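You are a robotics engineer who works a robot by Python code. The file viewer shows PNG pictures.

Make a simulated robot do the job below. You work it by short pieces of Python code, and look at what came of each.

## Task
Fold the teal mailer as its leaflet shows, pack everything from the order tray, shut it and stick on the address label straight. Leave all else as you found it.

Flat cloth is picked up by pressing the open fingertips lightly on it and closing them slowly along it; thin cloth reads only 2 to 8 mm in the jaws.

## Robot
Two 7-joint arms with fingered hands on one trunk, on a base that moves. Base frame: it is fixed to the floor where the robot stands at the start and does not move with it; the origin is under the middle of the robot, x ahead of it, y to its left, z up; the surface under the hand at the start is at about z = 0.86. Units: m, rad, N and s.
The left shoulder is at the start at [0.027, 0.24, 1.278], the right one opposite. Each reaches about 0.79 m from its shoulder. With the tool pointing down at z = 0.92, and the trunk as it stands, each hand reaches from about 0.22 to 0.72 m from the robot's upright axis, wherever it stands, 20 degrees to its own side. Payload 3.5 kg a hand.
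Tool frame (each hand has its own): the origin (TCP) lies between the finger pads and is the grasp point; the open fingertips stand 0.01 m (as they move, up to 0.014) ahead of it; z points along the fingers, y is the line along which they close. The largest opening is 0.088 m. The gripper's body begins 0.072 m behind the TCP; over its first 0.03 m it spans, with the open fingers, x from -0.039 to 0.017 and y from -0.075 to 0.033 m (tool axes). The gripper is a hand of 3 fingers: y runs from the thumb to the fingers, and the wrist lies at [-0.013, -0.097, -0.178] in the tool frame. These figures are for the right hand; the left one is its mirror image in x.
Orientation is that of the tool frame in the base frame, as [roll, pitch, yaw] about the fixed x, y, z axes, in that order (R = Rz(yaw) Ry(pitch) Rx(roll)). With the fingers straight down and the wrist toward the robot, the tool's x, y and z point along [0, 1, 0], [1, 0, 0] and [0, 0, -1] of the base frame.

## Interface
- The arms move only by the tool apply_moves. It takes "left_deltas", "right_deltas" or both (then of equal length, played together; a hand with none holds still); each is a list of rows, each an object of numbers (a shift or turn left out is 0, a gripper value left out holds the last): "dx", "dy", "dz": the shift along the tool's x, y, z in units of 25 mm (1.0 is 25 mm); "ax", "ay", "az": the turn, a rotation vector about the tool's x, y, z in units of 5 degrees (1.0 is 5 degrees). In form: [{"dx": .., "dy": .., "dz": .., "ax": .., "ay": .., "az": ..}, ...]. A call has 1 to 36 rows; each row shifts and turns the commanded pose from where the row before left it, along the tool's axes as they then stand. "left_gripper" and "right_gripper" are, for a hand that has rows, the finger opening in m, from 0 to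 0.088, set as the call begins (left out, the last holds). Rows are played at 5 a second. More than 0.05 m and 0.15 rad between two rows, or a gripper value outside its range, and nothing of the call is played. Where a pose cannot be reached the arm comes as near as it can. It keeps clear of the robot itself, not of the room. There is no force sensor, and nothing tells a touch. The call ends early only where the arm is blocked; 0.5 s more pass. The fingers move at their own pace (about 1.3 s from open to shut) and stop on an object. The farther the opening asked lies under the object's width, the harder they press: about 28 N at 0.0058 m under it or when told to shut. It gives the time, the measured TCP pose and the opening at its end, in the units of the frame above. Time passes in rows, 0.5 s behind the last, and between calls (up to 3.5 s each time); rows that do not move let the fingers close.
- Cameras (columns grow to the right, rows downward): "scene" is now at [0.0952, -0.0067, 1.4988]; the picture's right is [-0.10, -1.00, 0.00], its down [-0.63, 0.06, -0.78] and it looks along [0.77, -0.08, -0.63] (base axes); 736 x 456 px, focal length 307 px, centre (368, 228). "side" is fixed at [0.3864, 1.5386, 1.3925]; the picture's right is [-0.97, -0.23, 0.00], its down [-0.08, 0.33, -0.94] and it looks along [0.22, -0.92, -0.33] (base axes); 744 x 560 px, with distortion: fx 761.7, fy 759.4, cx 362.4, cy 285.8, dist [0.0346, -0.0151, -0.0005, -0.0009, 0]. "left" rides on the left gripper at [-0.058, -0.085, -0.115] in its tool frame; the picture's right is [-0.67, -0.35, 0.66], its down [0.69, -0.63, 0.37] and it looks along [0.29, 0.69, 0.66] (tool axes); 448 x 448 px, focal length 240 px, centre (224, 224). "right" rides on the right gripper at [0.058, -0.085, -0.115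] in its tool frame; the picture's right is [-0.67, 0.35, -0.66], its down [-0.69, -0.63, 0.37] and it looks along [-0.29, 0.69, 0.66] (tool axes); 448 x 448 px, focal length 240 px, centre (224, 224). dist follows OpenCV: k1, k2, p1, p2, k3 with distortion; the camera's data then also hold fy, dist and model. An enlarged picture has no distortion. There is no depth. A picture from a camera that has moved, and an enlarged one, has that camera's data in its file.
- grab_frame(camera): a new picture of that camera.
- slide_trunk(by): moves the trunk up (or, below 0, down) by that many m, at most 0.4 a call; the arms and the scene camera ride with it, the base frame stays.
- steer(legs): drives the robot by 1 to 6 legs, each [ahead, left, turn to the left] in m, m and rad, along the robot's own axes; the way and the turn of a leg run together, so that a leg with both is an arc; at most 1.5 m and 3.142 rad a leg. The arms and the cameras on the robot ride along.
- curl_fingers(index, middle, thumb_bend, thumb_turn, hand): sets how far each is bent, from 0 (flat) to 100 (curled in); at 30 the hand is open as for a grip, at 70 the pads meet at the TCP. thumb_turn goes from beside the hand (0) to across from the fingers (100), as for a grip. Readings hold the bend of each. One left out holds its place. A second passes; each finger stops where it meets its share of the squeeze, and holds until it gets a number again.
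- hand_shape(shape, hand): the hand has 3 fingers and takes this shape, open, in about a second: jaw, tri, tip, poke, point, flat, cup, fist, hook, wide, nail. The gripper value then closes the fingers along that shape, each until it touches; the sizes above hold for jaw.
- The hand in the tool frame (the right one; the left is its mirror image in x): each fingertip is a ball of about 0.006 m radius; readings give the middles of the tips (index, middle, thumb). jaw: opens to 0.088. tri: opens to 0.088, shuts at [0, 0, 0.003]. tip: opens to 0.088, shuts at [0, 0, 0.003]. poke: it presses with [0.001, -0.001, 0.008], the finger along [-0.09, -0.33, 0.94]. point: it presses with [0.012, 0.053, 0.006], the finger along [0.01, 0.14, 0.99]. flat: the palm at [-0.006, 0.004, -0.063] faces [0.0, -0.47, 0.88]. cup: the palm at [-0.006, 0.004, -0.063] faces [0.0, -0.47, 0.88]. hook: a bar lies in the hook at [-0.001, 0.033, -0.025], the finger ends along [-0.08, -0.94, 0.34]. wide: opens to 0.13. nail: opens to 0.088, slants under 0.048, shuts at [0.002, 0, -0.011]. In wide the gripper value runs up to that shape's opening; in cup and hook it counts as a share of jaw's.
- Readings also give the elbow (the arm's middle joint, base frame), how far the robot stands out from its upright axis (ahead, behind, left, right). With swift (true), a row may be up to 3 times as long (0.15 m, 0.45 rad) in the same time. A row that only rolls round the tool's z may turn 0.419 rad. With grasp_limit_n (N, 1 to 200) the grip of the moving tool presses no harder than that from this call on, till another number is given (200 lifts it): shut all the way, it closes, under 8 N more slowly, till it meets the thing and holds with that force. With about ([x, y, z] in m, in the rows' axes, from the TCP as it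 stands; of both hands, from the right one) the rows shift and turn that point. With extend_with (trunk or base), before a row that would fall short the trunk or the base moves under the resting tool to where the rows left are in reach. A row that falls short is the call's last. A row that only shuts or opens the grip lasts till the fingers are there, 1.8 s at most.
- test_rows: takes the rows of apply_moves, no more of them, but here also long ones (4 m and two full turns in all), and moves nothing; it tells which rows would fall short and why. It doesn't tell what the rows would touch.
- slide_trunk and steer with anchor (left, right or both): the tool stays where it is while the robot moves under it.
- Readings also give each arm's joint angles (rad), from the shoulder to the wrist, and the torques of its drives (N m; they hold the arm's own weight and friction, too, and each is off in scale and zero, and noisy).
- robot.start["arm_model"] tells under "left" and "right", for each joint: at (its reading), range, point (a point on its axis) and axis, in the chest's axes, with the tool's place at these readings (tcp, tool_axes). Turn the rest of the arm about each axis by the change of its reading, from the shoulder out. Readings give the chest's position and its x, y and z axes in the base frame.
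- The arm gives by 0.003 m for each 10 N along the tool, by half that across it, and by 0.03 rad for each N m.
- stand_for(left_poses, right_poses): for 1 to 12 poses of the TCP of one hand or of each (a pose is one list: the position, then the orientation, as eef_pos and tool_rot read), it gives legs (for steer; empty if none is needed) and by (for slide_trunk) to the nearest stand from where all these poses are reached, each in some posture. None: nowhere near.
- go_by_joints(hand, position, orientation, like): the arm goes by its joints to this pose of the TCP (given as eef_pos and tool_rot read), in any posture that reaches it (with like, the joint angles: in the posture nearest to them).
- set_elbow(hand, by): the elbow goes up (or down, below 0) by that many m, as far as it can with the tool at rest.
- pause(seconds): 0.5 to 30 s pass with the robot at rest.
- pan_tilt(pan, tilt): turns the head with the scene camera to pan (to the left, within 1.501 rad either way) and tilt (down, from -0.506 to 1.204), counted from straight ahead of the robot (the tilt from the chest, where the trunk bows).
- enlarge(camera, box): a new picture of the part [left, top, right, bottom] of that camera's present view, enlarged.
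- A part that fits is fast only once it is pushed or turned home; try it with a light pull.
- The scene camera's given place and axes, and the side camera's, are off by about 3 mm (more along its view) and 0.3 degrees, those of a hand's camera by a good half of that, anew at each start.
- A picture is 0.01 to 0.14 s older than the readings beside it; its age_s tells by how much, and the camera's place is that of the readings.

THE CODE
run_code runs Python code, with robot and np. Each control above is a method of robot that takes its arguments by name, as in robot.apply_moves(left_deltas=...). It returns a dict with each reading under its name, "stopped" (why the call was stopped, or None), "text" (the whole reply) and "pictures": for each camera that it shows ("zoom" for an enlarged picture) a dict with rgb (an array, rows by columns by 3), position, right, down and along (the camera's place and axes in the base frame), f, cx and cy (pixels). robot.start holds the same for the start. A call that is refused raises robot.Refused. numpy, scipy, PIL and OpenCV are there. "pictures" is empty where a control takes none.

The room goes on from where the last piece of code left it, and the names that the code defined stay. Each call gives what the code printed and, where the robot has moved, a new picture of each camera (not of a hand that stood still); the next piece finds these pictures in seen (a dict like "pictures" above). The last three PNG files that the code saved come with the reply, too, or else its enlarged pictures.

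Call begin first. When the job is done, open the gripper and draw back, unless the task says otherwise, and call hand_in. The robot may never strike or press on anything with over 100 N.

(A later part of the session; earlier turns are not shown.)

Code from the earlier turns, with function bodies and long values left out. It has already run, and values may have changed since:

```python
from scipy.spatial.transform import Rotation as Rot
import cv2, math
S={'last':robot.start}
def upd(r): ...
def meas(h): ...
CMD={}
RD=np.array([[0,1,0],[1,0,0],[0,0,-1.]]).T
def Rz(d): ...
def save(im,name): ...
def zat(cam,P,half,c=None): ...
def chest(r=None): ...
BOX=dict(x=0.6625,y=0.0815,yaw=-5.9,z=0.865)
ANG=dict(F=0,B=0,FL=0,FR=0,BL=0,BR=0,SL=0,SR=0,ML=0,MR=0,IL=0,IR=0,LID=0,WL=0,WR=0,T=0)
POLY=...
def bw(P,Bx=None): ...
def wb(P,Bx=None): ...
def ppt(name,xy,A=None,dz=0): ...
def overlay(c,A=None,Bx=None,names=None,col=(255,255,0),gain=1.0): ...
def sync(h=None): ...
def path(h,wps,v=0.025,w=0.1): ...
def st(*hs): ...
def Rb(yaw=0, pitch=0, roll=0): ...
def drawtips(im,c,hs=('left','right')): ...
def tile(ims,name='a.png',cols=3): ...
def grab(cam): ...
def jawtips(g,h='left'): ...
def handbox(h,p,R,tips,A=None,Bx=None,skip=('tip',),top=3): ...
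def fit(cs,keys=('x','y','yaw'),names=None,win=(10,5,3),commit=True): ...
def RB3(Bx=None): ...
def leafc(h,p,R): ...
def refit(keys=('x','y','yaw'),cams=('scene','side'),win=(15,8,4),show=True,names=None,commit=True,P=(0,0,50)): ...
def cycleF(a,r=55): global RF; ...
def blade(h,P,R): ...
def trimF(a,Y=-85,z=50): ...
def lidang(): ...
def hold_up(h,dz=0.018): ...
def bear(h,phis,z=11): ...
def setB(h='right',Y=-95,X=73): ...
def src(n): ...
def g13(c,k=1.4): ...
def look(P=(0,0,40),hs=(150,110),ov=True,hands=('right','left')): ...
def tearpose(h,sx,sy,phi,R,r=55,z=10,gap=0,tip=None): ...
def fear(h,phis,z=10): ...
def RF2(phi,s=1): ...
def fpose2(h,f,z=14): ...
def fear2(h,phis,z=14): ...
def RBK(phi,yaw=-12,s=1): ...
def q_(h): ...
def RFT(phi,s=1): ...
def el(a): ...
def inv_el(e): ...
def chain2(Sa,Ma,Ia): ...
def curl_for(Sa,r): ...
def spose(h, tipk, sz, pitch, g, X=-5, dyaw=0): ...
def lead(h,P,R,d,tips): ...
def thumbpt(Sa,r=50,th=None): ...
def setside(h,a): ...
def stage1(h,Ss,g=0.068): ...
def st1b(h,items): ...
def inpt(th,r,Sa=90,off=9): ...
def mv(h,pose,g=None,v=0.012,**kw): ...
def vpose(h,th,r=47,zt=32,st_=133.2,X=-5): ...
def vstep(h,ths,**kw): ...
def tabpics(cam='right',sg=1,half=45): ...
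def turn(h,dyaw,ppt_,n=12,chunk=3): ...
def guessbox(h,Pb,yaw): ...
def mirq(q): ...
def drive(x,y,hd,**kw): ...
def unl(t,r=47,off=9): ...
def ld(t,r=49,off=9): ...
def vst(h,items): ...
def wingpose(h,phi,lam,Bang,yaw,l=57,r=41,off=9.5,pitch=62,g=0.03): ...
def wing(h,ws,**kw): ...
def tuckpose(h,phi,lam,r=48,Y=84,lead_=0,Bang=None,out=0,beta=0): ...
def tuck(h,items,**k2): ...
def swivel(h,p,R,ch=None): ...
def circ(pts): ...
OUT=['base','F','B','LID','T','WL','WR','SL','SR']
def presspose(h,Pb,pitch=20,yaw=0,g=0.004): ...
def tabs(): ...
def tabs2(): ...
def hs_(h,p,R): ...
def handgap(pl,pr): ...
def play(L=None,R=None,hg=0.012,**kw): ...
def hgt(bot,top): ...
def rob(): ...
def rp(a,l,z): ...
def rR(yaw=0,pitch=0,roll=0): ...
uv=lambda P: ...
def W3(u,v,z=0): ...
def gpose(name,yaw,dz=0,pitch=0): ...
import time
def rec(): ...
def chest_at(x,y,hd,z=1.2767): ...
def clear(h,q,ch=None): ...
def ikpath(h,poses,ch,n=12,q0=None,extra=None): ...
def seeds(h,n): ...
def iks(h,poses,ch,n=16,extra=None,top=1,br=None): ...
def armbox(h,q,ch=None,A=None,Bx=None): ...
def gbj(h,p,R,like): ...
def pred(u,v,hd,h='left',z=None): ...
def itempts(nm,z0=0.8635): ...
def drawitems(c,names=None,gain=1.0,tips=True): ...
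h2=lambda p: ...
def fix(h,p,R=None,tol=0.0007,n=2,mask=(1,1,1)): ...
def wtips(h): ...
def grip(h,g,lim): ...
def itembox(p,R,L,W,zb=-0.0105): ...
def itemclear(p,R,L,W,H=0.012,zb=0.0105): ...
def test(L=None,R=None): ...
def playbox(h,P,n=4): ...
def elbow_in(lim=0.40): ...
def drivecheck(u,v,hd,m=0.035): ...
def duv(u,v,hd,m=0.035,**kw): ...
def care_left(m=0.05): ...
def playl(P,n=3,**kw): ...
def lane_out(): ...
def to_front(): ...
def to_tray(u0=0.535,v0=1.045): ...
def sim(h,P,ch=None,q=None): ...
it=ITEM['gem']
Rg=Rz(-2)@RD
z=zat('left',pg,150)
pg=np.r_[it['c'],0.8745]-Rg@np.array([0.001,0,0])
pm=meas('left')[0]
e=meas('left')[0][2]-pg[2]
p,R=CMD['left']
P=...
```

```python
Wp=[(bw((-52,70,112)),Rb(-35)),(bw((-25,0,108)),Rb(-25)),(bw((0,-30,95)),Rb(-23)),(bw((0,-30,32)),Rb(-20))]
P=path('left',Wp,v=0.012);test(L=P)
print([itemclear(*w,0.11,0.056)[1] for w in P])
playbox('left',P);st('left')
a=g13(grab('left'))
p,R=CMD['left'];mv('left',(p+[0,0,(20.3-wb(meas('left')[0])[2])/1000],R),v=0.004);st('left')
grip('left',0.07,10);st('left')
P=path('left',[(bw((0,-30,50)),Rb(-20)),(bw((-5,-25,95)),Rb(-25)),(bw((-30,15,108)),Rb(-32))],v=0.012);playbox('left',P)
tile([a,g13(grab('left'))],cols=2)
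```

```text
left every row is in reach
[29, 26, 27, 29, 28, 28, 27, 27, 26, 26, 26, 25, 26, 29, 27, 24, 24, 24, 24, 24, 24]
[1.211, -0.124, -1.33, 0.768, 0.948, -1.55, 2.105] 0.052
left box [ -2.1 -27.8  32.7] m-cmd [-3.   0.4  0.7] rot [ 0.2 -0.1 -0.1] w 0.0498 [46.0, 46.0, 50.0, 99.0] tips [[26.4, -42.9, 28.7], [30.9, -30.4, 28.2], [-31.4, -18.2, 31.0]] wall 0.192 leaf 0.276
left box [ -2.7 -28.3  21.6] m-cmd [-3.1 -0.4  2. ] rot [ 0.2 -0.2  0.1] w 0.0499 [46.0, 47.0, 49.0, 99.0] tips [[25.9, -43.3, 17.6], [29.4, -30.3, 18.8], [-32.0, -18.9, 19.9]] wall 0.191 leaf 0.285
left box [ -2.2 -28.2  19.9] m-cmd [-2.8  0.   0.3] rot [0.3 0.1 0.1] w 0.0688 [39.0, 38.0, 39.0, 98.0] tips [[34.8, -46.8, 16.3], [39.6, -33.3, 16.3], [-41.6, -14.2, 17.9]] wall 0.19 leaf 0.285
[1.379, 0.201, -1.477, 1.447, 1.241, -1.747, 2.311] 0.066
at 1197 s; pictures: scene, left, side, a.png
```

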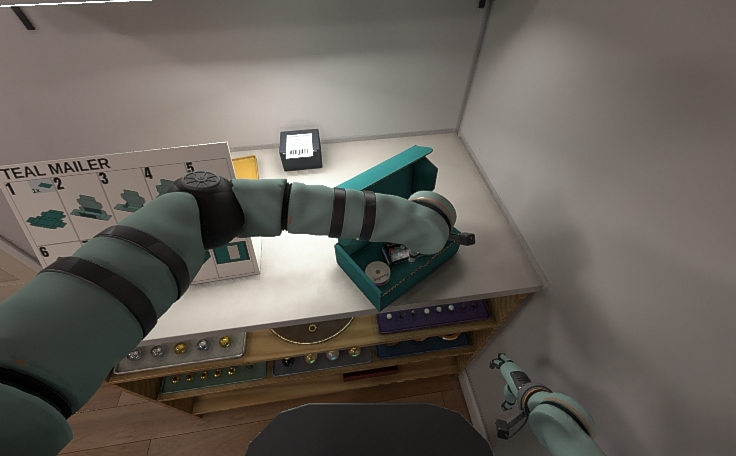

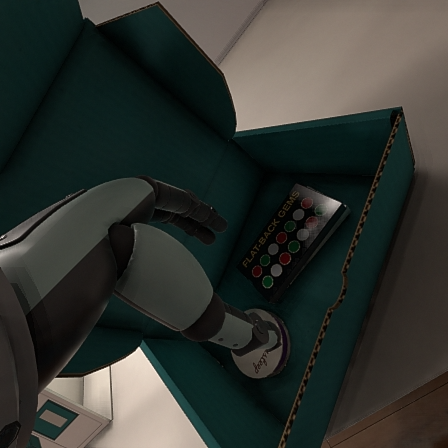

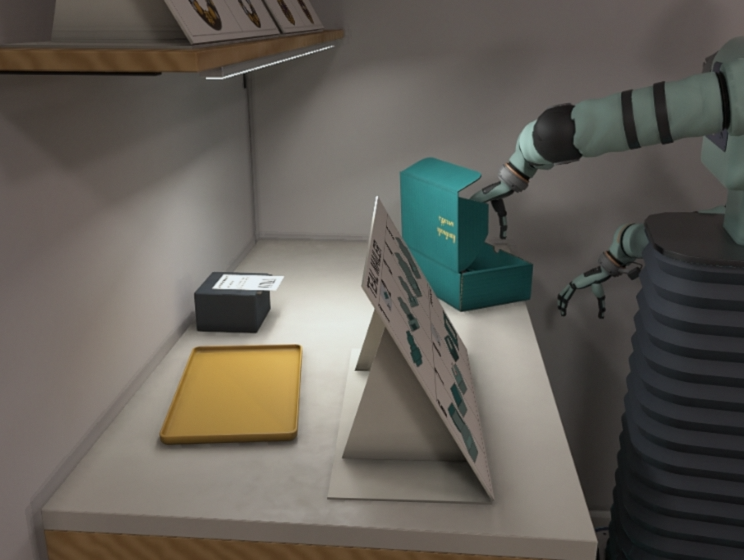

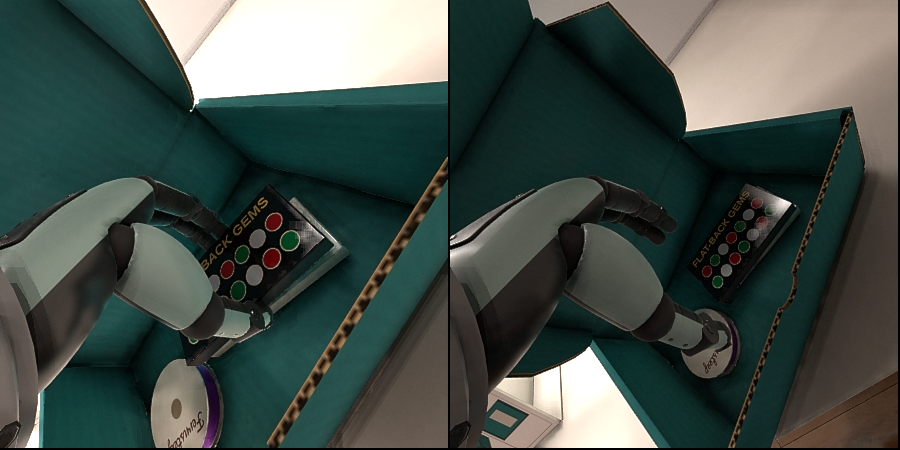

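```python
duv(-0.10,0.13,0)
mv('left',(rp(0.45,0.2,1.03),rR(0,15)),g=0.03,v=0.025,grasp_limit_n=200);elbow_in(0.45)
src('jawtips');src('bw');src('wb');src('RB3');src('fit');print(POLY['WL'],POLY['T'],POLY['LID'])
def vpose(th,T,r=42,s=25,Y=0,roll=0,sq=0,h='right'):
    A=dict(ANG,LID=th+90-ANG['B'],T=T)
    Pt=ppt('T',[(306.6+r,Y)],A,dz=-9)[0];Pf=ppt('LID',[(306.6-s,Y)],A,dz=-9)[0]
    d=Pf-Pt;D=np.linalg.norm(d);pitch=np.degrees(np.arctan2(d[2],d[0]))
    R=Rb(0,pitch,0)@Rot.from_rotvec([0,np.radians(roll),0]).as_matrix()
    g=float(np.clip(D/1000-0.0125-sq/1000,0.012,0.088));t=np.array(jawtips(g,h))
    z0=Rb(0,pitch,0)[:,2];k=int(np.argmax((t[:2]@R.T)@z0))
    mid=(t[k]+t[2])/2
    return (bw((Pt+Pf)/2)-R@mid,R),g,A,pitch
for a in [(-3,72),(0,85),(20,90),(55,90),(58,104),(70,104)]:
    (p,R),g,A,pt=vpose(*a,roll=-30);print(a,wb(p).round(),round(g,3),round(pt),wb(p+R@[-0.013,-0.097,-0.178]).round(),'edge',ppt('T',[(372.6,0)],A,dz=-3)[0].round(1),handbox('right',p,R,jawtips(g,'right'),A))
```

```text
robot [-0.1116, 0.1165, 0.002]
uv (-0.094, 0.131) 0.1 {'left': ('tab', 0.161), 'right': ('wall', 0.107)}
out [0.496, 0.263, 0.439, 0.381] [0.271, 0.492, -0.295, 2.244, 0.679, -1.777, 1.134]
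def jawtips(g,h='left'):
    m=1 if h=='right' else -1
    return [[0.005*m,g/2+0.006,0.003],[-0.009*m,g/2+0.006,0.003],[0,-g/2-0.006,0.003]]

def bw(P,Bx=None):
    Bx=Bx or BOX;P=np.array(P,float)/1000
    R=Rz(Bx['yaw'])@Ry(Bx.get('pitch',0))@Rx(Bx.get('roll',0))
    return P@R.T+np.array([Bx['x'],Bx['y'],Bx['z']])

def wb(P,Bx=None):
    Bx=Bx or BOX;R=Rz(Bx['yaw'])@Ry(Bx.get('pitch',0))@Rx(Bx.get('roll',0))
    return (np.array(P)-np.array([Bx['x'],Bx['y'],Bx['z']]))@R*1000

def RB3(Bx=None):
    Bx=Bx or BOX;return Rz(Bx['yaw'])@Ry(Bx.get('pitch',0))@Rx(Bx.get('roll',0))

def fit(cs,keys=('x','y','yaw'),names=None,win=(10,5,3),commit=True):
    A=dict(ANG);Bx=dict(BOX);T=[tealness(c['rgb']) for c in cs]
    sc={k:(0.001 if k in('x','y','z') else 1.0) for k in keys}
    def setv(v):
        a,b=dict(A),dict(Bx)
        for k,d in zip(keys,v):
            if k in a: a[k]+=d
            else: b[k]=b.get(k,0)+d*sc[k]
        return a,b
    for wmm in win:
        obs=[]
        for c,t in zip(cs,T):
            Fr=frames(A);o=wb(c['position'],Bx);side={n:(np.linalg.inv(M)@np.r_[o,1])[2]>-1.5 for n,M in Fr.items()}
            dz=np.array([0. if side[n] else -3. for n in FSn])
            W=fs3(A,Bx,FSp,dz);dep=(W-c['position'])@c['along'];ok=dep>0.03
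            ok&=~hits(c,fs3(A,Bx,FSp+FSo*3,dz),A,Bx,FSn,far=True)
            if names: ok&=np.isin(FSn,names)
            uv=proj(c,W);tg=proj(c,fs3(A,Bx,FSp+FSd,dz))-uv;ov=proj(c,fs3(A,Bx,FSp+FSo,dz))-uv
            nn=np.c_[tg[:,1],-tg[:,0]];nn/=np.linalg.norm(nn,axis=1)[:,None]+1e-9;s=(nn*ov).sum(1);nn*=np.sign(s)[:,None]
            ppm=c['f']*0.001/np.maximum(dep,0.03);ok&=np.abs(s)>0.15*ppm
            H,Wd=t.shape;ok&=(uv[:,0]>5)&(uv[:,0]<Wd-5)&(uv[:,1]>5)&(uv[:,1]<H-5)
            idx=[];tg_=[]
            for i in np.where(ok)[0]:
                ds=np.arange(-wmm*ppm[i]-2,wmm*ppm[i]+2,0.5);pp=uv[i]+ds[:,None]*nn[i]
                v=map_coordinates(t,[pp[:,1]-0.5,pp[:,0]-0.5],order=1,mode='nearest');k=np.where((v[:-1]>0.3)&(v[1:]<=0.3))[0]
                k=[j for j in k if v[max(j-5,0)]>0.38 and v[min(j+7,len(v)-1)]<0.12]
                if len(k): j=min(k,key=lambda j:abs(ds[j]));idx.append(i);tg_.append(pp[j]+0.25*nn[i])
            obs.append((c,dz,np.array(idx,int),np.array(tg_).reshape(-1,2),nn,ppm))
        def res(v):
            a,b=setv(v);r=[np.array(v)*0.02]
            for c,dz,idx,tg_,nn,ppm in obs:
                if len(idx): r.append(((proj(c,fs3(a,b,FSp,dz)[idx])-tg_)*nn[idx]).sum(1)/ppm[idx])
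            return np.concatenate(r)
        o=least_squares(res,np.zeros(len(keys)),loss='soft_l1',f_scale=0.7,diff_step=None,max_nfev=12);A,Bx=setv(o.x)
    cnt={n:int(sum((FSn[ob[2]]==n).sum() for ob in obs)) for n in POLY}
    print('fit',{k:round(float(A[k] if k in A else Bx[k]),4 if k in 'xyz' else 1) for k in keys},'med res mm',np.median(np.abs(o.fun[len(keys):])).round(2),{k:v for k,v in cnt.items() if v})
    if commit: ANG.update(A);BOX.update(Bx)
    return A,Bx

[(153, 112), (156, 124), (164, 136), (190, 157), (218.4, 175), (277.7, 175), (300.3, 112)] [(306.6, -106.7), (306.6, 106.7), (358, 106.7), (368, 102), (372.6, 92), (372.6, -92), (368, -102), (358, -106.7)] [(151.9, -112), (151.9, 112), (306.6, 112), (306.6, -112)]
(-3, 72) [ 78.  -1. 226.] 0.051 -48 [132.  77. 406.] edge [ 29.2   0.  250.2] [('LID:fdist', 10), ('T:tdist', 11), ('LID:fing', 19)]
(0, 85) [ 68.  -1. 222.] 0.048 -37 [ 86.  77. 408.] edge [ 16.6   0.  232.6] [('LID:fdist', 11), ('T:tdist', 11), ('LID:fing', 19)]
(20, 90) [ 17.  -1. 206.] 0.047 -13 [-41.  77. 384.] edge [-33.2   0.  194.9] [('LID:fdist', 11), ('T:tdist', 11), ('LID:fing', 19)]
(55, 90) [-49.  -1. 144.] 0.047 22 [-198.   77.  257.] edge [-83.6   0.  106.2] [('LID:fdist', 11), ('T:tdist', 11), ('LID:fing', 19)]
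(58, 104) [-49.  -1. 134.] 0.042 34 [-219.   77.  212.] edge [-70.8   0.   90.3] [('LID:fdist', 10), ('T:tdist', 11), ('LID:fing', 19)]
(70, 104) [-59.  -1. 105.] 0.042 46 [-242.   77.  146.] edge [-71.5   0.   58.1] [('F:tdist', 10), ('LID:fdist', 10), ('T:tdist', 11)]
at 1209 s; pictures: scene, right, left, side
```

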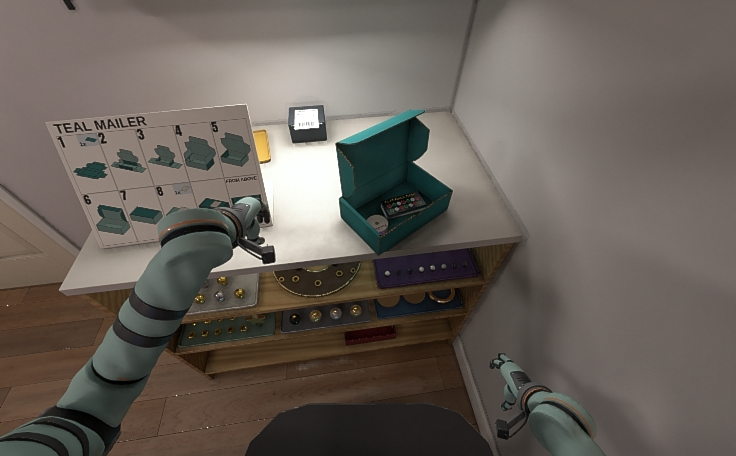

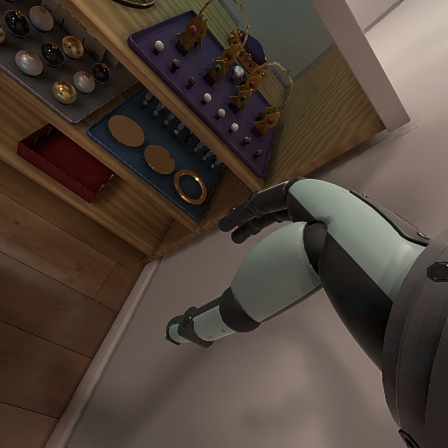

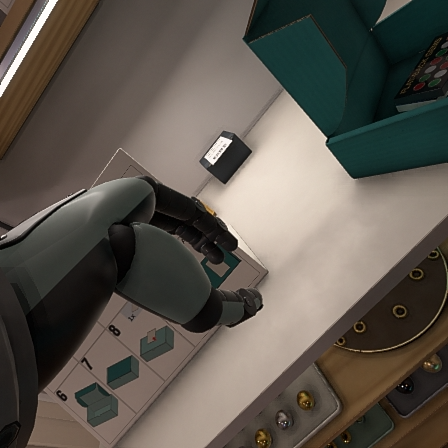

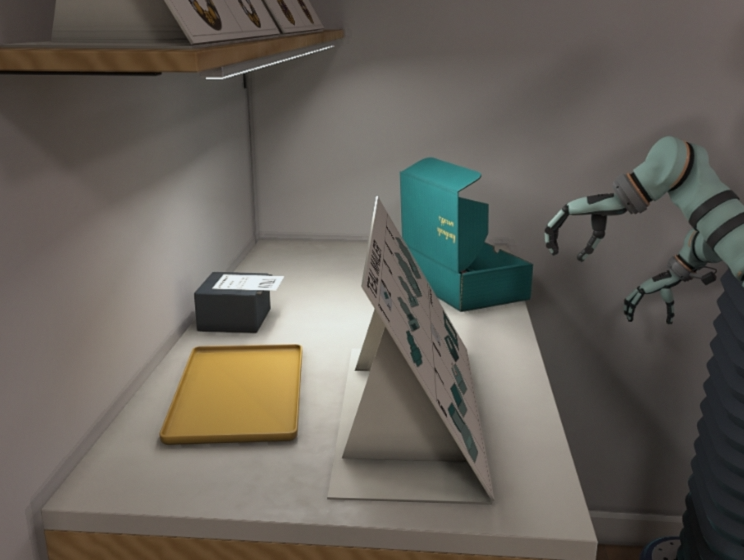

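```python
B0=dict(BOX)
VP=[(-3,74,42,16),(0,86,42,18),(20,90,42,22),(40,90,42,30),(55,90,42,40),(58,104,42,40),(68,104,42,40)]
out=[];t0=time.time()
for psi,bu,bv in [(39,0.535,-0.038),(39,0.58,0.04),(55,0.58,0.04),(70,0.58,0.06)]:
    BOX.update(x=W3(bu,bv)[0],y=W3(bu,bv)[1],yaw=psi)
    for roll in (-15,-35):
        Pv=[vpose(*a,Y=30,roll=roll)[0] for a in VP]
        for u0,v0,hd,z in [(0.05,0.1,8,1.37),(0.0,0.15,8,1.37),(0.08,0.2,8,1.37),(0.0,0.1,8,1.28),(-0.05,0.2,8,1.3)]:
            P0=W3(u0,v0);r=iks('right',Pv,chest_at(P0[0],P0[1],hd,z),n=8,br=-1)
            if r: print((psi,bu,bv),roll,(u0,v0,hd,z),r[0],r[1]['wall'],r[2],r[3],r[4])
BOX.update(B0);print(time.time()-t0)
```

```text
(39, 0.535, -0.038) -15 (0.05, 0.1, 8, 1.37) 0.044 0.109 0.18 [1.19, -0.18, 0.14, 0.63, 0.51, -2.15, 0.39] [-0.15, 0.18, -0.32, 1.86, 0.26, -0.51, -0.12]
(39, 0.535, -0.038) -15 (0.08, 0.2, 8, 1.37) 0.052 0.199 0.21 [0.9, -0.19, 0.28, 1.18, 0.51, -2.49, 0.28] [-0.29, 0.15, -0.0, 1.92, 0.99, -0.63, -0.8]
(39, 0.535, -0.038) -35 (0.05, 0.1, 8, 1.37) 0.008 0.144 0.03 [1.06, -0.37, 0.23, 0.84, -0.04, -2.04, 0.06] [-0.21, 0.03, -0.4, 1.8, -0.72, -0.47, 0.41]
(39, 0.535, -0.038) -35 (0.0, 0.15, 8, 1.37) 0.091 0.091 0.38 [1.24, -0.02, -0.4, 0.5, 0.67, -1.87, 0.17] [0.04, 0.38, -0.55, 1.71, -0.64, -0.65, 0.86]
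(39, 0.535, -0.038) -35 (0.08, 0.2, 8, 1.37) 0.089 0.095 0.36 [0.78, 0.04, -0.28, 1.34, 0.8, -2.5, 0.4] [-0.24, 0.47, -0.45, 1.93, -0.71, -0.53, 0.84]
(39, 0.535, -0.038) -35 (0.0, 0.1, 8, 1.28) 0.043 0.043 0.31 [1.45, -0.09, -0.26, 0.47, 0.72, -2.1, 0.28] [0.21, 0.44, -0.69, 1.99, -0.29, -1.11, 0.84]
(39, 0.58, 0.04) -15 (0.08, 0.2, 8, 1.37) 0.105 0.109 0.47 [1.27, 0.06, -0.58, 0.54, 1.21, -2.02, 0.48] [0.0, 0.49, -0.54, 1.83, -0.1, -0.5, 0.59]
(39, 0.58, 0.04) -35 (0.08, 0.2, 8, 1.37) 0.083 0.083 0.57 [1.32, 0.18, -1.15, 0.82, 1.44, -1.95, 0.57] [0.56, 0.74, -1.41, 1.81, -0.33, -1.43, 1.76]
(55, 0.58, 0.04) -15 (0.08, 0.2, 8, 1.37) 0.074 0.074 0.56 [1.17, 0.16, -0.73, 0.88, 1.39, -2.12, 0.45] [0.09, 0.69, -0.57, 1.75, 0.77, -0.25, -0.27]
(55, 0.58, 0.04) -35 (0.08, 0.2, 8, 1.37) 0.066 0.066 0.52 [1.11, 0.21, -0.9, 1.15, 1.23, -2.12, 0.43] [0.04, 0.61, -0.66, 1.8, -0.63, -0.43, 0.88]
(70, 0.58, 0.06) -15 (0.08, 0.2, 8, 1.37) 0.088 0.182 0.35 [0.99, -0.05, -0.36, 1.06, 1.06, -2.34, 0.22] [0.05, 0.22, 0.0, 1.59, 1.58, -1.08, -1.14]
(70, 0.58, 0.06) -35 (0.05, 0.1, 8, 1.37) 0.045 0.045 0.22 [1.26, -0.18, -0.76, 0.67, 0.9, -1.8, 0.01] [0.21, 0.41, -0.68, 1.59, -0.02, -0.23, 0.07]
(70, 0.58, 0.06) -35 (0.0, 0.15, 8, 1.37) 0.068 0.079 0.27 [1.36, -0.13, -0.78, 0.42, 0.92, -1.57, -0.22] [0.34, 0.51, -0.69, 1.43, 0.41, -0.09, -0.27]
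(70, 0.58, 0.06) -35 (0.08, 0.2, 8, 1.37) 0.087 0.087 0.36 [0.83, -0.04, -0.5, 1.33, 0.79, -2.24, 0.0] [0.06, 0.64, -0.58, 1.71, 0.8, -0.1, -0.71]
8.239884376525879
at 1209 s; pictures: none, as the robot has not moved
```

```python
def blockpose(Yf=60,z=42,yaw=-55,roll=-58,gap=0.5,g=0.085,back=0):
    R=Rb(yaw,0,0)@Rot.from_rotvec([0,np.radians(roll),0]).as_matrix();t=np.array(jawtips(g,'left'));c=(t@R.T)@RB3()*1000
    xw=79.7+3+6+gap+z*np.cos(np.radians(ANG['B']));m=c[:2].mean(0);off=np.array([xw-c[:2,0].min(),Yf-m[1],z-m[2]])
    return (bw(off)-R[:,2]*back,R),(c+off).round(0).tolist()
for yaw,roll,Yf in [(-55,-58,62),(-60,-60,58),(-50,-55,66),(-65,-62,52)]:
    (p,R),tp=blockpose(Yf,42,yaw,roll);print((yaw,roll),tp,wb(p+R@[0.013,-0.097,-0.178]).round(),handbox('left',p,R,jawtips(0.085,'left'),top=4),leafc('left',p,R))
bp=blockpose(60,42,-58,-60)[0]
for u0,v0,hd,z in [(0.03,0.17,8,1.37),(0.05,0.15,8,1.37),(0.05,0.15,0,1.37),(0.03,0.15,8,1.33),(0.05,0.15,15,1.35)]:
    P0=W3(u0,v0);ch=chest_at(P0[0],P0[1],hd,z)
    rl=iks('left',[bp],ch,n=16);print((u0,v0,hd,z),'L',rl and (rl[0],rl[1]['leaf'],rl[2],rl[3]))
    for r0,r1 in ((-30,-15),(-30,0),(-20,-20)):
        Pv=[vpose(*a,Y=55,roll=ro)[0] for a,ro in zip(VP,np.linspace(r0,r1,len(VP)))]
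        r=iks('right',Pv,ch,n=10,br=-1);print('     R',(r0,r1),r and (r[0],r[1]['wall'],r[2],r[3],r[4]),round(min(handgap(bp,x) for x in Pv),3))
```

```text
(-55, -58) [[91.0, 60.0, 48.0], [97.0, 64.0, 36.0], [37.0, 141.0, 44.0]] [141. 273. 129.] [('B:fdist', 12), ('SL:tdist', 15), ('LID:fdist', 18), ('BL:tdist', 18)] 0.038
(-60, -60) [[91.0, 56.0, 48.0], [97.0, 60.0, 36.0], [44.0, 142.0, 44.0]] [161. 265. 123.] [('B:fdist', 12), ('SL:tdist', 15), ('SL:thumb', 18), ('LID:fdist', 18)] 0.016
(-50, -55) [[91.0, 63.0, 48.0], [97.0, 69.0, 36.0], [31.0, 140.0, 44.0]] [119. 277. 137.] [('B:fdist', 12), ('SL:tdist', 14), ('LID:fdist', 17), ('BL:tdist', 17)] 0.061
(-65, -62) [[91.0, 51.0, 48.0], [97.0, 53.0, 36.0], [52.0, 140.0, 44.0]] [182. 254. 117.] [('SL:tdist', 12), ('B:fdist', 13), ('SL:thumb', 15), ('BL:tdist', 15)] -0.004
(0.03, 0.17, 8, 1.37) L None
     R (-30, -15) (0.067, 0.133, 0.27, [1.01, -0.13, -0.05, 0.92, 0.47, -2.22, 0.24], [-0.13, 0.33, -0.29, 1.85, 0.38, -0.47, -0.11]) 0.108
     R (-30, 0) (0.079, 0.079, 0.37, [1.02, -0.03, -0.26, 0.92, 0.73, -2.25, 0.37], [-0.04, 0.53, -0.35, 1.77, 0.97, -0.44, -0.3]) 0.108
     R (-20, -20) (0.04, 0.04, 0.36, [1.64, 0.31, -1.96, 0.83, 2.25, -1.44, 0.45], [1.02, 0.9, -2.0, 1.88, -0.27, -1.39, 2.37]) 0.107
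(0.05, 0.15, 8, 1.37) L None
     R (-30, -15) (0.062, 0.062, 0.38, [1.0, -0.02, -0.38, 1.01, 0.9, -2.37, 0.54], [-0.09, 0.51, -0.52, 1.91, -0.12, -0.5, 0.57]) 0.108
     R (-30, 0) (0.063, 0.08, 0.25, [0.96, -0.15, -0.14, 1.01, 0.59, -2.33, 0.37], [-0.1, 0.45, -0.33, 1.84, 0.89, -0.49, -0.28]) 0.108
     R (-20, -20) (0.054, 0.138, 0.22, [1.02, -0.18, 0.06, 0.93, 0.55, -2.34, 0.39], [-0.2, 0.25, -0.35, 1.9, 0.05, -0.47, 0.06]) 0.107
(0.05, 0.15, 0, 1.37) L (0.018, 0.018, 0.37, [0.72, 0.14, -0.68, 0.41, 2.48, -0.93, -0.5])
     R (-30, -15) (0.066, 0.081, 0.26, [1.18, -0.14, -0.47, 0.71, 0.83, -2.1, 0.38], [0.04, 0.45, -0.61, 1.82, 0.01, -0.48, 0.42]) 0.108
     R (-30, 0) (0.045, 0.095, 0.18, [1.15, -0.22, -0.25, 0.7, 0.58, -2.09, 0.28], [0.03, 0.39, -0.42, 1.74, 0.98, -0.53, -0.37]) 0.108
     R (-20, -20) (0.06, 0.06, 0.33, [1.29, -0.07, -0.64, 0.56, 1.15, -2.0, 0.44], [0.07, 0.48, -0.7, 1.82, -0.27, -0.56, 0.72]) 0.107
(0.03, 0.15, 8, 1.33) L None
     R (-30, -15) (0.071, 0.098, 0.29, [1.09, -0.12, -0.12, 0.94, 0.68, -2.39, 0.4], [-0.08, 0.39, -0.37, 1.99, 0.23, -0.63, 0.2]) 0.108
     R (-30, 0) (0.044, 0.166, 0.18, [1.09, -0.21, 0.07, 0.94, 0.42, -2.33, 0.26], [-0.09, 0.12, -0.03, 1.92, 1.04, -0.92, -0.46]) 0.108
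     R (-20, -20) (0.053, 0.144, 0.21, [1.16, -0.16, 0.14, 0.84, 0.57, -2.37, 0.39], [-0.14, 0.22, -0.3, 1.99, 0.2, -0.64, -0.01]) 0.107
(0.05, 0.15, 15, 1.35) L None
     R (-30, -15) (0.053, 0.067, 0.21, [0.87, -0.06, -0.1, 1.25, 0.8, -2.65, 0.57], [-0.24, 0.49, -0.37, 2.05, -0.06, -0.55, 0.5]) 0.108
     R (-30, 0) (-0.006, -0.006, 0.34, [1.07, 0.39, -0.81, 1.26, 1.58, -2.46, 0.97], [-0.12, 0.8, -0.5, 2.0, 0.09, -0.37, 0.75]) 0.108
     R (-20, -20) (0.06, 0.117, 0.24, [0.92, -0.16, 0.17, 1.19, 0.65, -2.62, 0.5], [-0.3, 0.3, -0.29, 2.05, -0.04, -0.54, 0.22]) 0.107
at 1209 s; pictures: none, as the robot has not moved
```

```python
def vpose(th,T,r=42,s=25,Y=0,roll=0,sq=0,h='right',pmin=-20,g=None,lift=0):
    A=dict(ANG,LID=th+90-ANG['B'],T=T)
    Pt=ppt('T',[(306.6+r,Y)],A,dz=-9-lift)[0];Pf=ppt('LID',[(306.6-s,Y)],A,dz=-9)[0]
    d=Pf-Pt;D=np.linalg.norm(d);pitch=max(np.degrees(np.arctan2(d[2],d[0])),pmin)
    R=Rb(0,pitch,0)@Rot.from_rotvec([0,np.radians(roll),0]).as_matrix()
    g=g or float(np.clip(D/1000-0.0125-sq/1000,0.012,0.088));t=np.array(jawtips(g,h))
    return (bw(Pt)-R@t[2],R),g,A,pitch
VP=[(-3,70,42,22),(5,78,42,22),(14,86,42,22),(25,90,42,26),(40,90,42,32),(55,90,42,40),(58,104,42,40),(68,104,42,40)]
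for a in VP:
    (p,R),g,A,pt=vpose(*a,Y=62,roll=-25);print(a,round(g,3),round(pt),handbox('right',p,R,jawtips(g,'right'),A,skip=(),top=3),np.round(wb(p+np.array(jawtips(g,'right'))@R.T)[0]-ppt('LID',[(306.6,62)],A)[0]))
for bpar in [(70,42,-45,-48),(66,44,-50,-52),(76,44,-38,-45)]:
    bp,tp=blockpose(*bpar);print(bpar,tp,handbox('left',*bp,jawtips(0.085,'left'),top=3),leafc('left',*bp))
    for u0,v0,hd,z in [(0.02,0.16,4,1.28),(0.04,0.16,4,1.31),(0.04,0.15,0,1.33)]:
        P0=W3(u0,v0);ch=chest_at(P0[0],P0[1],hd,z)
        rl=iks('left',[bp],ch,n=16,br=-1);print('  ',(u0,v0,hd,z),'L',rl and (rl[0],rl[1]['leaf'],rl[2],rl[3]))
for u0,v0,hd,z in [(0.02,0.16,4,1.28),(0.04,0.16,4,1.31),(0.04,0.15,0,1.33)]:
    P0=W3(u0,v0);ch=chest_at(P0[0],P0[1],hd,z)
    for r0,r1 in ((-30,-10),(-20,-20)):
        Pv=[vpose(*a,Y=62,roll=ro)[0] for a,ro in zip(VP,np.linspace(r0,r1,len(VP)))]
        r=iks('right',Pv,ch,n=10,br=-1);print((u0,v0,hd,z),' R',(r0,r1),r and (r[0],r[1]['wall'],r[2],r[3],r[4]),round(min(handgap(bp,x) for x in Pv),3))
```

```text
(-3, 70, 42, 22) 0.05 -20 [('T:tip', 0), ('T:tdist', 9), ('LID:tip', 14)] [23.  5.  0.]
(5, 78, 42, 22) 0.048 -20 [('T:tip', 0), ('LID:tip', 6), ('T:tdist', 10)] [ 16.   5. -10.]
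(14, 86, 42, 22) 0.046 -20 [('LID:tip', -2), ('T:tip', 0), ('LID:fdist', 10)] [ 13.   5. -21.]
(25, 90, 42, 26) 0.047 -9 [('LID:tip', -2), ('T:tip', 0), ('LID:fdist', 10)] [ 18.   5. -22.]
(40, 90, 42, 32) 0.051 1 [('LID:tip', -2), ('T:tip', 0), ('LID:fdist', 10)] [ 27.   5. -21.]
(55, 90, 42, 40) 0.056 11 [('LID:tip', -2), ('T:tip', 0), ('T:tdist', 10)] [ 38.   5. -18.]
(58, 104, 42, 40) 0.05 21 [('LID:tip', -2), ('T:tip', 0), ('T:tdist', 9)] [ 39.   5. -16.]
(68, 104, 42, 40) 0.05 31 [('LID:tip', -2), ('T:tip', 0), ('T:tdist', 9)] [41.  5. -9.]
(70, 42, -45, -48) [[91.0, 67.0, 47.0], [97.0, 73.0, 37.0], [24.0, 138.0, 43.0]] [('B:fdist', 11), ('SL:tdist', 12), ('BL:tdist', 15)] 0.093
   (0.02, 0.16, 4, 1.28) L (0.088, 0.088, 0.64, [0.6, 0.24, -0.62, 1.24, 1.17, -0.74, 0.72])
   (0.04, 0.16, 4, 1.31) L (0.088, 0.088, 0.68, [1.02, 0.49, -1.55, 1.23, 0.07, -0.11, 2.32])
   (0.04, 0.15, 0, 1.33) L (0.088, 0.088, 0.7, [0.47, 0.3, -0.64, 1.23, 1.19, -0.6, 0.61])
(66, 44, -50, -52) [[91.0, 63.0, 50.0], [97.0, 69.0, 38.0], [31.0, 140.0, 46.0]] [('B:fdist', 11), ('SL:tdist', 14), ('LID:fdist', 16)] 0.069
   (0.02, 0.16, 4, 1.28) L (0.064, 0.064, 0.62, [0.63, 0.22, -0.55, 1.12, 1.46, -0.79, 0.43])
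   (0.04, 0.16, 4, 1.31) L (0.064, 0.064, 0.66, [0.61, 0.26, -0.69, 1.1, 1.54, -0.65, 0.34])
   (0.04, 0.15, 0, 1.33) L (0.064, 0.064, 0.54, [0.44, 0.14, -0.34, 1.11, 1.41, -0.84, 0.24])
(76, 44, -38, -45) [[91.0, 72.0, 49.0], [97.0, 80.0, 39.0], [16.0, 135.0, 45.0]] [('SL:tdist', 9), ('B:fdist', 10), ('WL:palm', 12)] 0.123
   (0.02, 0.16, 4, 1.28) L (0.099, 0.112, 0.86, [0.8, 0.46, -1.09, 1.37, 0.71, -0.53, 1.57])
   (0.04, 0.16, 4, 1.31) L (0.099, 0.112, 0.59, [0.47, 0.19, -0.63, 1.34, 0.79, -0.72, 0.99])
   (0.04, 0.15, 0, 1.33) L (0.099, 0.112, 0.83, [0.81, 0.56, -1.35, 1.37, 0.2, -0.38, 2.17])
(0.02, 0.16, 4, 1.28)  R (-30, -10) (0.086, 0.099, 0.34, [1.08, 0.01, -0.32, 1.29, 0.88, -2.32, 0.54], [0.05, 0.41, -0.34, 2.07, 0.54, -0.82, 0.15]) 0.082
(0.02, 0.16, 4, 1.28)  R (-20, -20) (0.079, 0.097, 0.32, [1.11, 0.02, -0.25, 1.23, 1.01, -2.34, 0.61], [0.05, 0.43, -0.46, 2.09, 0.16, -0.85, 0.38]) 0.077
(0.04, 0.16, 4, 1.31)  R (-30, -10) (0.038, 0.152, 0.15, [0.92, -0.21, -0.11, 1.37, 0.49, -2.25, 0.29], [-0.09, 0.23, -0.24, 2.03, 0.65, -0.79, -0.2]) 0.082
(0.04, 0.16, 4, 1.31)  R (-20, -20) (0.093, 0.093, 0.37, [1.0, 0.01, -0.29, 1.33, 0.99, -2.33, 0.63], [-0.02, 0.45, -0.51, 2.06, 0.03, -0.73, 0.44]) 0.077
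(0.04, 0.15, 0, 1.33)  R (-30, -10) (0.039, 0.135, 0.15, [0.95, -0.23, -0.21, 1.23, 0.47, -2.1, 0.28], [-0.02, 0.26, -0.37, 1.92, 0.58, -0.69, -0.16]) 0.082
(0.04, 0.15, 0, 1.33)  R (-20, -20) (0.078, 0.078, 0.42, [1.07, 0.02, -0.46, 1.18, 1.01, -2.12, 0.6], [0.08, 0.45, -0.64, 1.94, -0.08, -0.69, 0.56]) 0.077
at 1209 s; pictures: none, as the robot has not moved
```

```python
P=path('right',[(rp(0.36,-0.26,0.88),rR(0,10)),(rp(0.43,-0.20,1.0),rR(10,10,-10))],v=0.025);test(R=P);play(R=P,gr=0.055)
upd(robot.slide_trunk(by=0.06));sync();print(chest()[0],S['last']['stands out'])
duv(0.03,0.16,2)
refit(('x','y','yaw','LID','T'),names=OUT,P=(0,0,100),win=(10,4),show=False)
bp,tp=blockpose(70,42,-45,-48);pre=(blockpose(78,50,-45,-48,gap=15)[0][0],bp[1]);pre2=(pre[0]-bp[1][:,2]*0.06,bp[1])
P=path('left',[pre2,pre,bp],v=0.015);test(L=P);print(sim('left',P),min(handbox('left',*w,jawtips(0.085,'left'),skip=(),top=1)[0][1] for w in P[:-2]))
st()
```

```text
right every row is in reach
[-0.1412  0.1153  1.3408] [0.496, 0.263, 0.347, 0.297]
robot [0.0056, 0.1608, 0.032]
uv (0.028, 0.158) 1.8 {'left': ('leaf', 0.126), 'right': ('wall', 0.211)}
fit {'x': 0.5349, 'y': 0.0382, 'yaw': 38.8, 'LID': -0.7, 'T': 67.9} med res mm 0.28 {'base': 1, 'F': 23, 'B': 1, 'LID': 5, 'T': 55, 'SL': 21, 'WL': 11, 'WR': 22}
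left every row is in reach
(np.float64(0.0001), {'wall': 0.427, 'leaf': 0.065, 'shelf': 0.321, 'back': 0.422, 'tab': 0.064}, [0.44, -0.07, -0.11, 1.04, 1.09, -0.89, 0.22], np.float64(-1.74)) 14
left box [147.2 317.4 226.8] m-cmd [0. 0. 0.] rot [0. 0. 0.] w 0.0315 [57.0, 56.0, 55.0, 100.0] tips [[160.6, 300.3, 229.6], [169.3, 311.3, 229.2], [131.4, 328.8, 218.8]] wall 0.595 leaf 0.126
right box [-108.3   11.6  195. ] m-cmd [0. 0. 0.] rot [0. 0. 0.] w 0.055 [45.0, 45.0, 45.0, 99.0] tips [[-77.1, 1.1, 196.3], [-83.0, -12.3, 199.6], [-137.5, 26.1, 186.0]] wall 0.211 leaf 0.398
at 1218 s; pictures: scene, right, left, side, 2195_zoom.png, 2197_zoom.png
```

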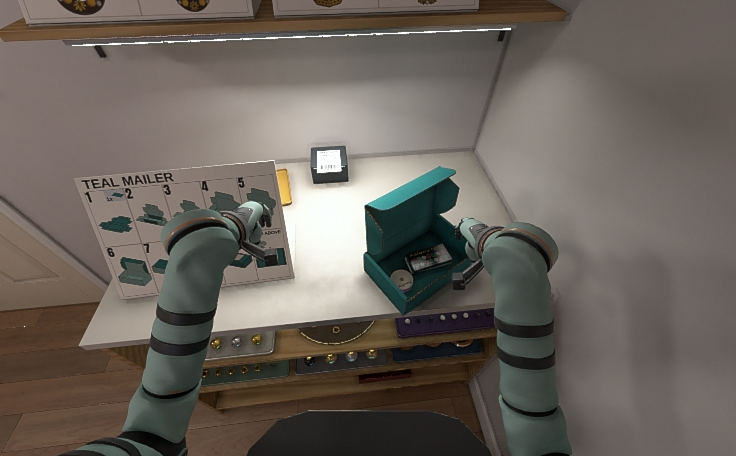

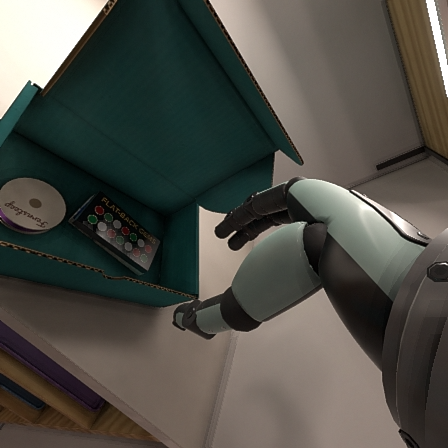

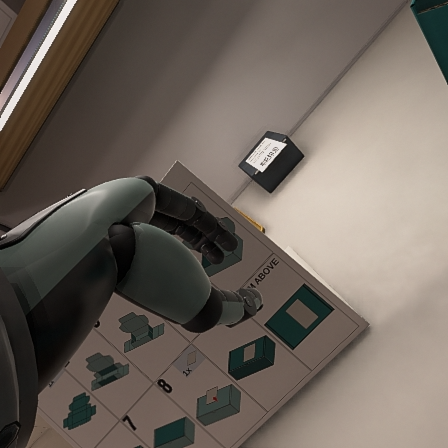

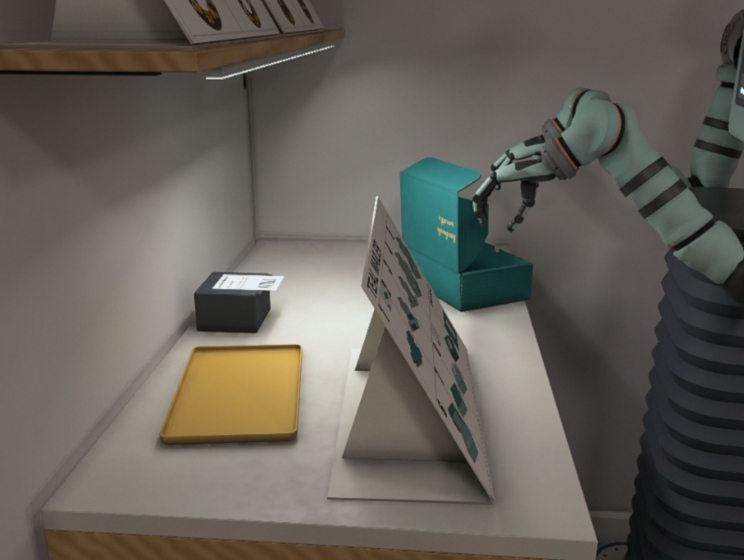

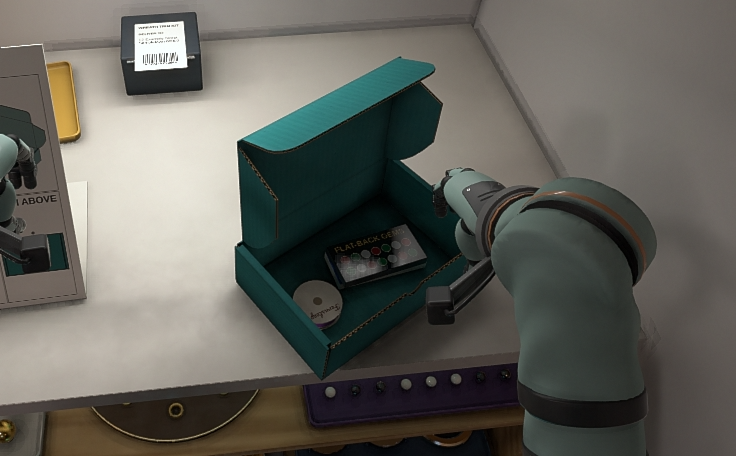

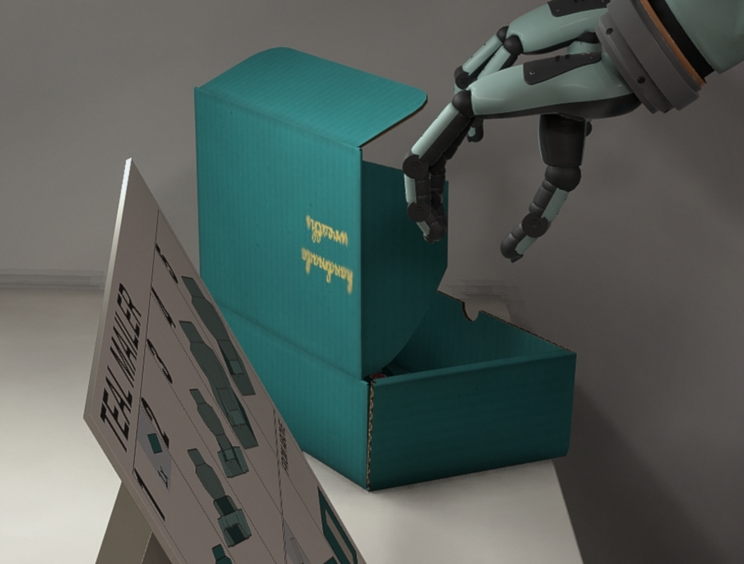

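```python
play(L=P[:-3],gl=0.085);play(L=P[-3:]);fix('left',*bp);st('left')
YV=62;RO=-20
(v0,Rv),g0,A,_=vpose(-2.7,68,42,22,Y=YV,roll=RO,lift=4)
p,R=CMD['right']
P=path('right',[(bw((-90,20,285)),Rb(-15,0,-15)),(v0+[0,0,0.04],Rv),(v0,Rv)],v=0.015);test(R=P);print(sim('right',P),min(handbox('right',*w,jawtips(0.052,'right'),skip=(),top=1)[0][1] for w in P[:-3]))
play(R=P,gr=g0,chunk=3);fix('right',v0,Rv);st('right');print(S['last']['right_joint angles'],S['last']['right_elbow'])
look((60,60,150),hs=(130,110))
```

```text
left box [ 57.9 105.4  45.6] m-cmd [-2.5  0.3 -0.7] rot [-0.2  0.4  0.3] w 0.0789 [32.0, 31.0, 35.0, 97.0] tips [[88.3, 68.1, 48.0], [95.9, 74.1, 36.0], [22.8, 139.8, 44.3]] wall 0.424 leaf 0.093
right every row is in reach
(np.float64(0.0), {'wall': 0.209, 'leaf': 0.2, 'shelf': 0.215, 'back': 0.406, 'tab': 0.247}, [1.0, -0.17, -0.1, 1.14, 0.61, -2.09, 0.34], np.float64(-2.46)) 15
right box [ 87.1  62.1 244.8] m-cmd [ 2.  -1.1  0.7] rot [ 0.1 -0.   0.1] w 0.0511 [47.0, 46.0, 47.0, 99.0] tips [[114.1, 65.9, 230.3], [117.0, 52.4, 235.3], [56.4, 61.1, 252.3]] wall 0.2 leaf 0.201
[1.115, 0.185, -0.658, 1.192, 1.171, -2.0, 0.668] [0.3194, -0.0499, 1.2276]
at 1236 s; pictures: scene, right, left, side, a.png
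```

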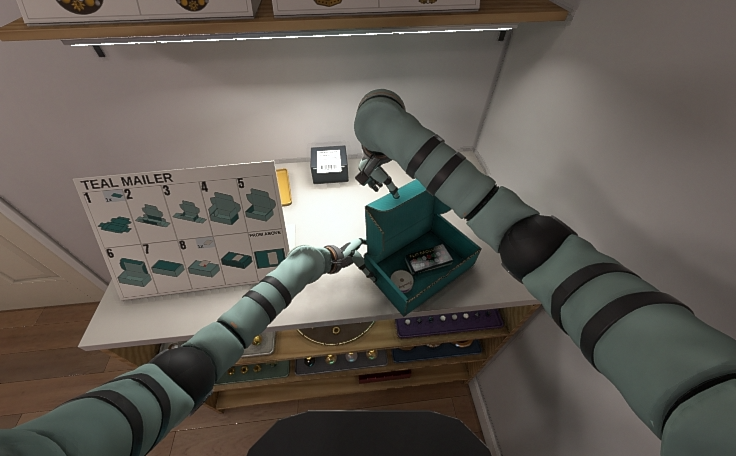

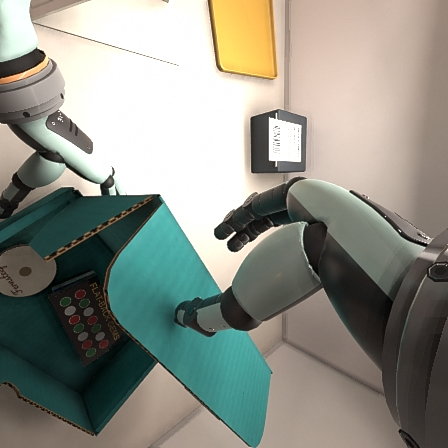

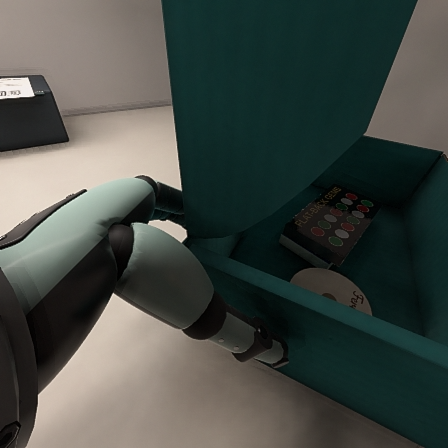

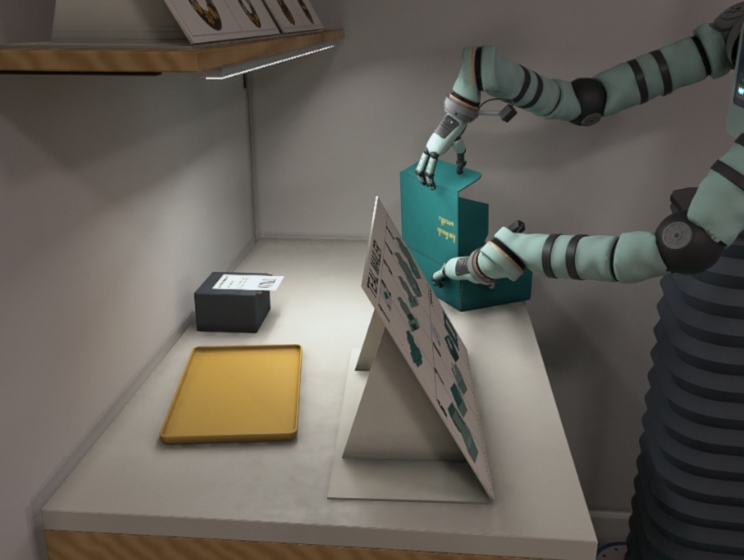

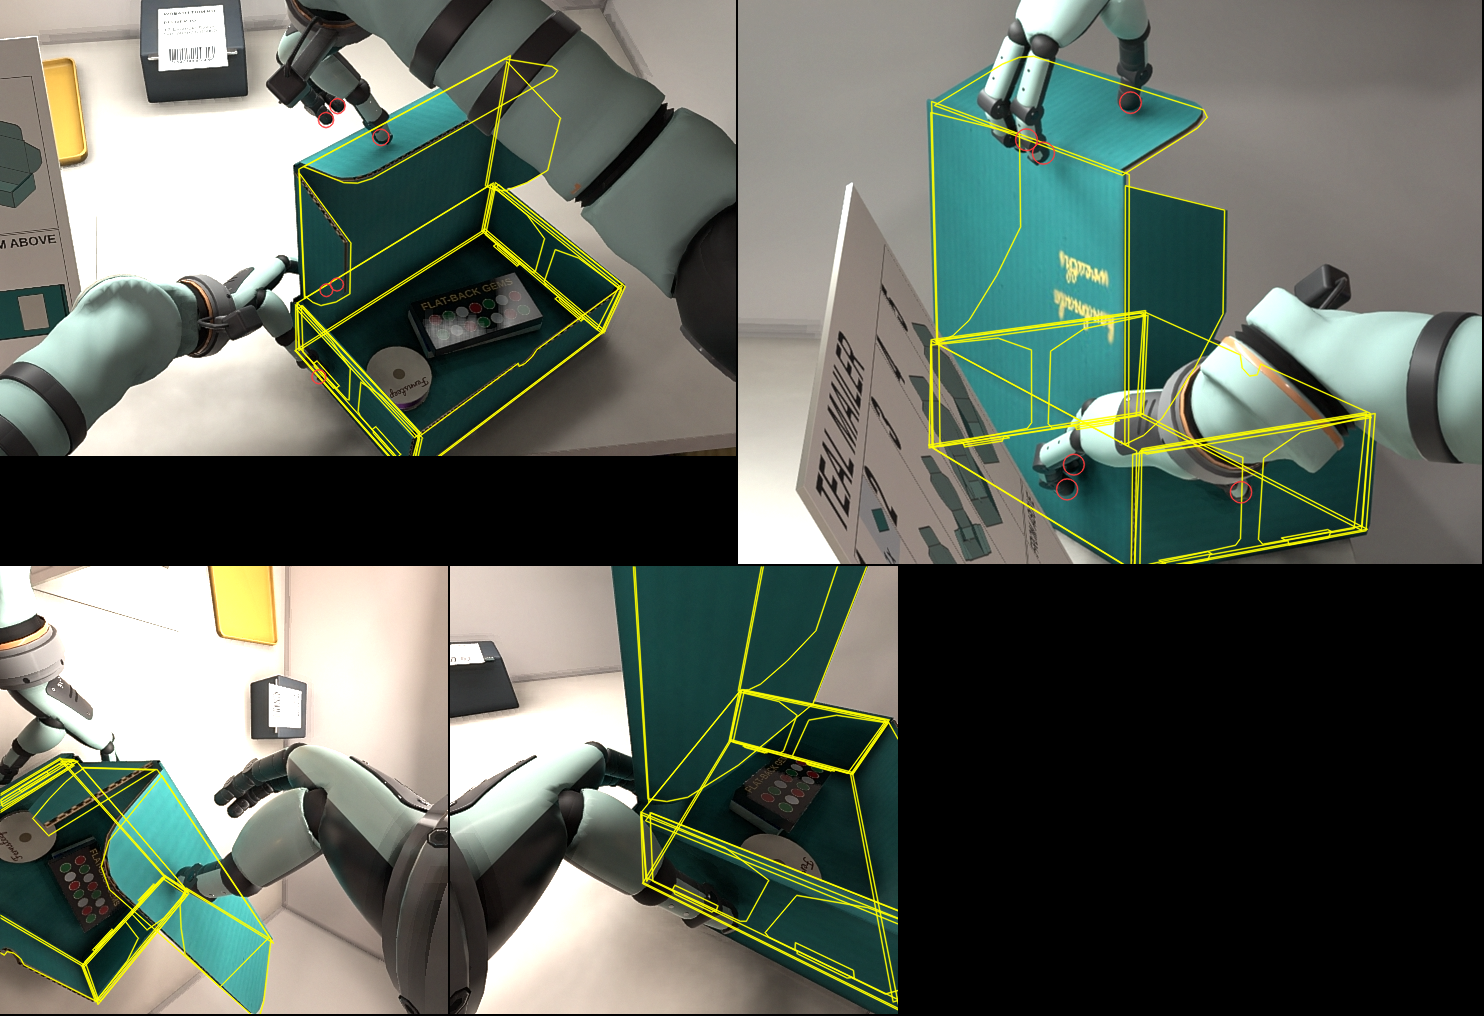

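```python
OFF=CMD['right'][0]-v0;print(OFF)
def vgo(*steps,r=42,sq=-1.5,v=0.008,setg=True):
    for th,T,s in steps:
        (p,R),g,A,pt=vpose(th,T,r,s,Y=YV,roll=RO,sq=sq)
        play(R=path('right',[(p+OFF*0.5,R)],v=v,w=0.06),gr=g if (setg and abs(g-S.get('vg',0))>0.003) else None,chunk=3)
        if setg and abs(g-S.get('vg',0))>0.003: S['vg']=g
        ANG.update(A)
    print(S['last']['right_joint angles'],S['last']['right_elbow'],clear('right',S['last']['right_joint angles'])['wall'])
S['vg']=g0
def vlook(keys=('x','y','yaw','LID','T')):
    cs=[zat('scene',bw((20,30,110)),130),zat('side',bw((20,30,120)),110)];A,Bx=fit(cs,keys,win=(12,6,4),names=OUT,commit=False);S['fitA']=A;S['fitB']=Bx
    tile([drawtips(overlay(c,A,Bx,gain=1.5,names=['LID','T','WL','WR','F']),c) for c in cs]+[np.clip(grab(h)['rgb']*1.7,0,255).astype(np.uint8) for h in ('right','left')],cols=2);st()
vgo((0,74,22),(5,79,22),(11,84,22),(18,87,23))
vlook()
```

```text
[-0.0014  0.0004 -0.0008]
[0.862, 0.325, -0.675, 1.6, 1.143, -2.061, 0.785] [0.2838, -0.1132, 1.1733] 0.143
fit {'x': 0.5354, 'y': 0.0365, 'yaw': 42.2, 'LID': 21.8, 'T': 87.0} med res mm 0.2 {'base': 2, 'LID': 1, 'SL': 12, 'WL': 11, 'SR': 7}
left box [ 57.8 105.6  45.5] m-cmd [-2.7  0.4 -0.8] rot [-0.2  0.4  0.3] w 0.0789 [32.0, 31.0, 35.0, 97.0] tips [[88.2, 68.3, 47.9], [95.8, 74.3, 35.9], [22.7, 140.0, 44.2]] wall 0.426 leaf 0.093
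right box [ 21.3  63.3 210. ] m-cmd [ 0.4 -0.1  1.6] rot [-0.  -0.1 -0. ] w 0.0319 [56.0, 58.0, 55.0, 100.0] tips [[41.3, 66.6, 200.4], [40.6, 54.2, 204.7], [-2.2, 62.8, 214.1]] wall 0.143 leaf 0.244
at 1240 s; pictures: scene, right, side, a.png
```

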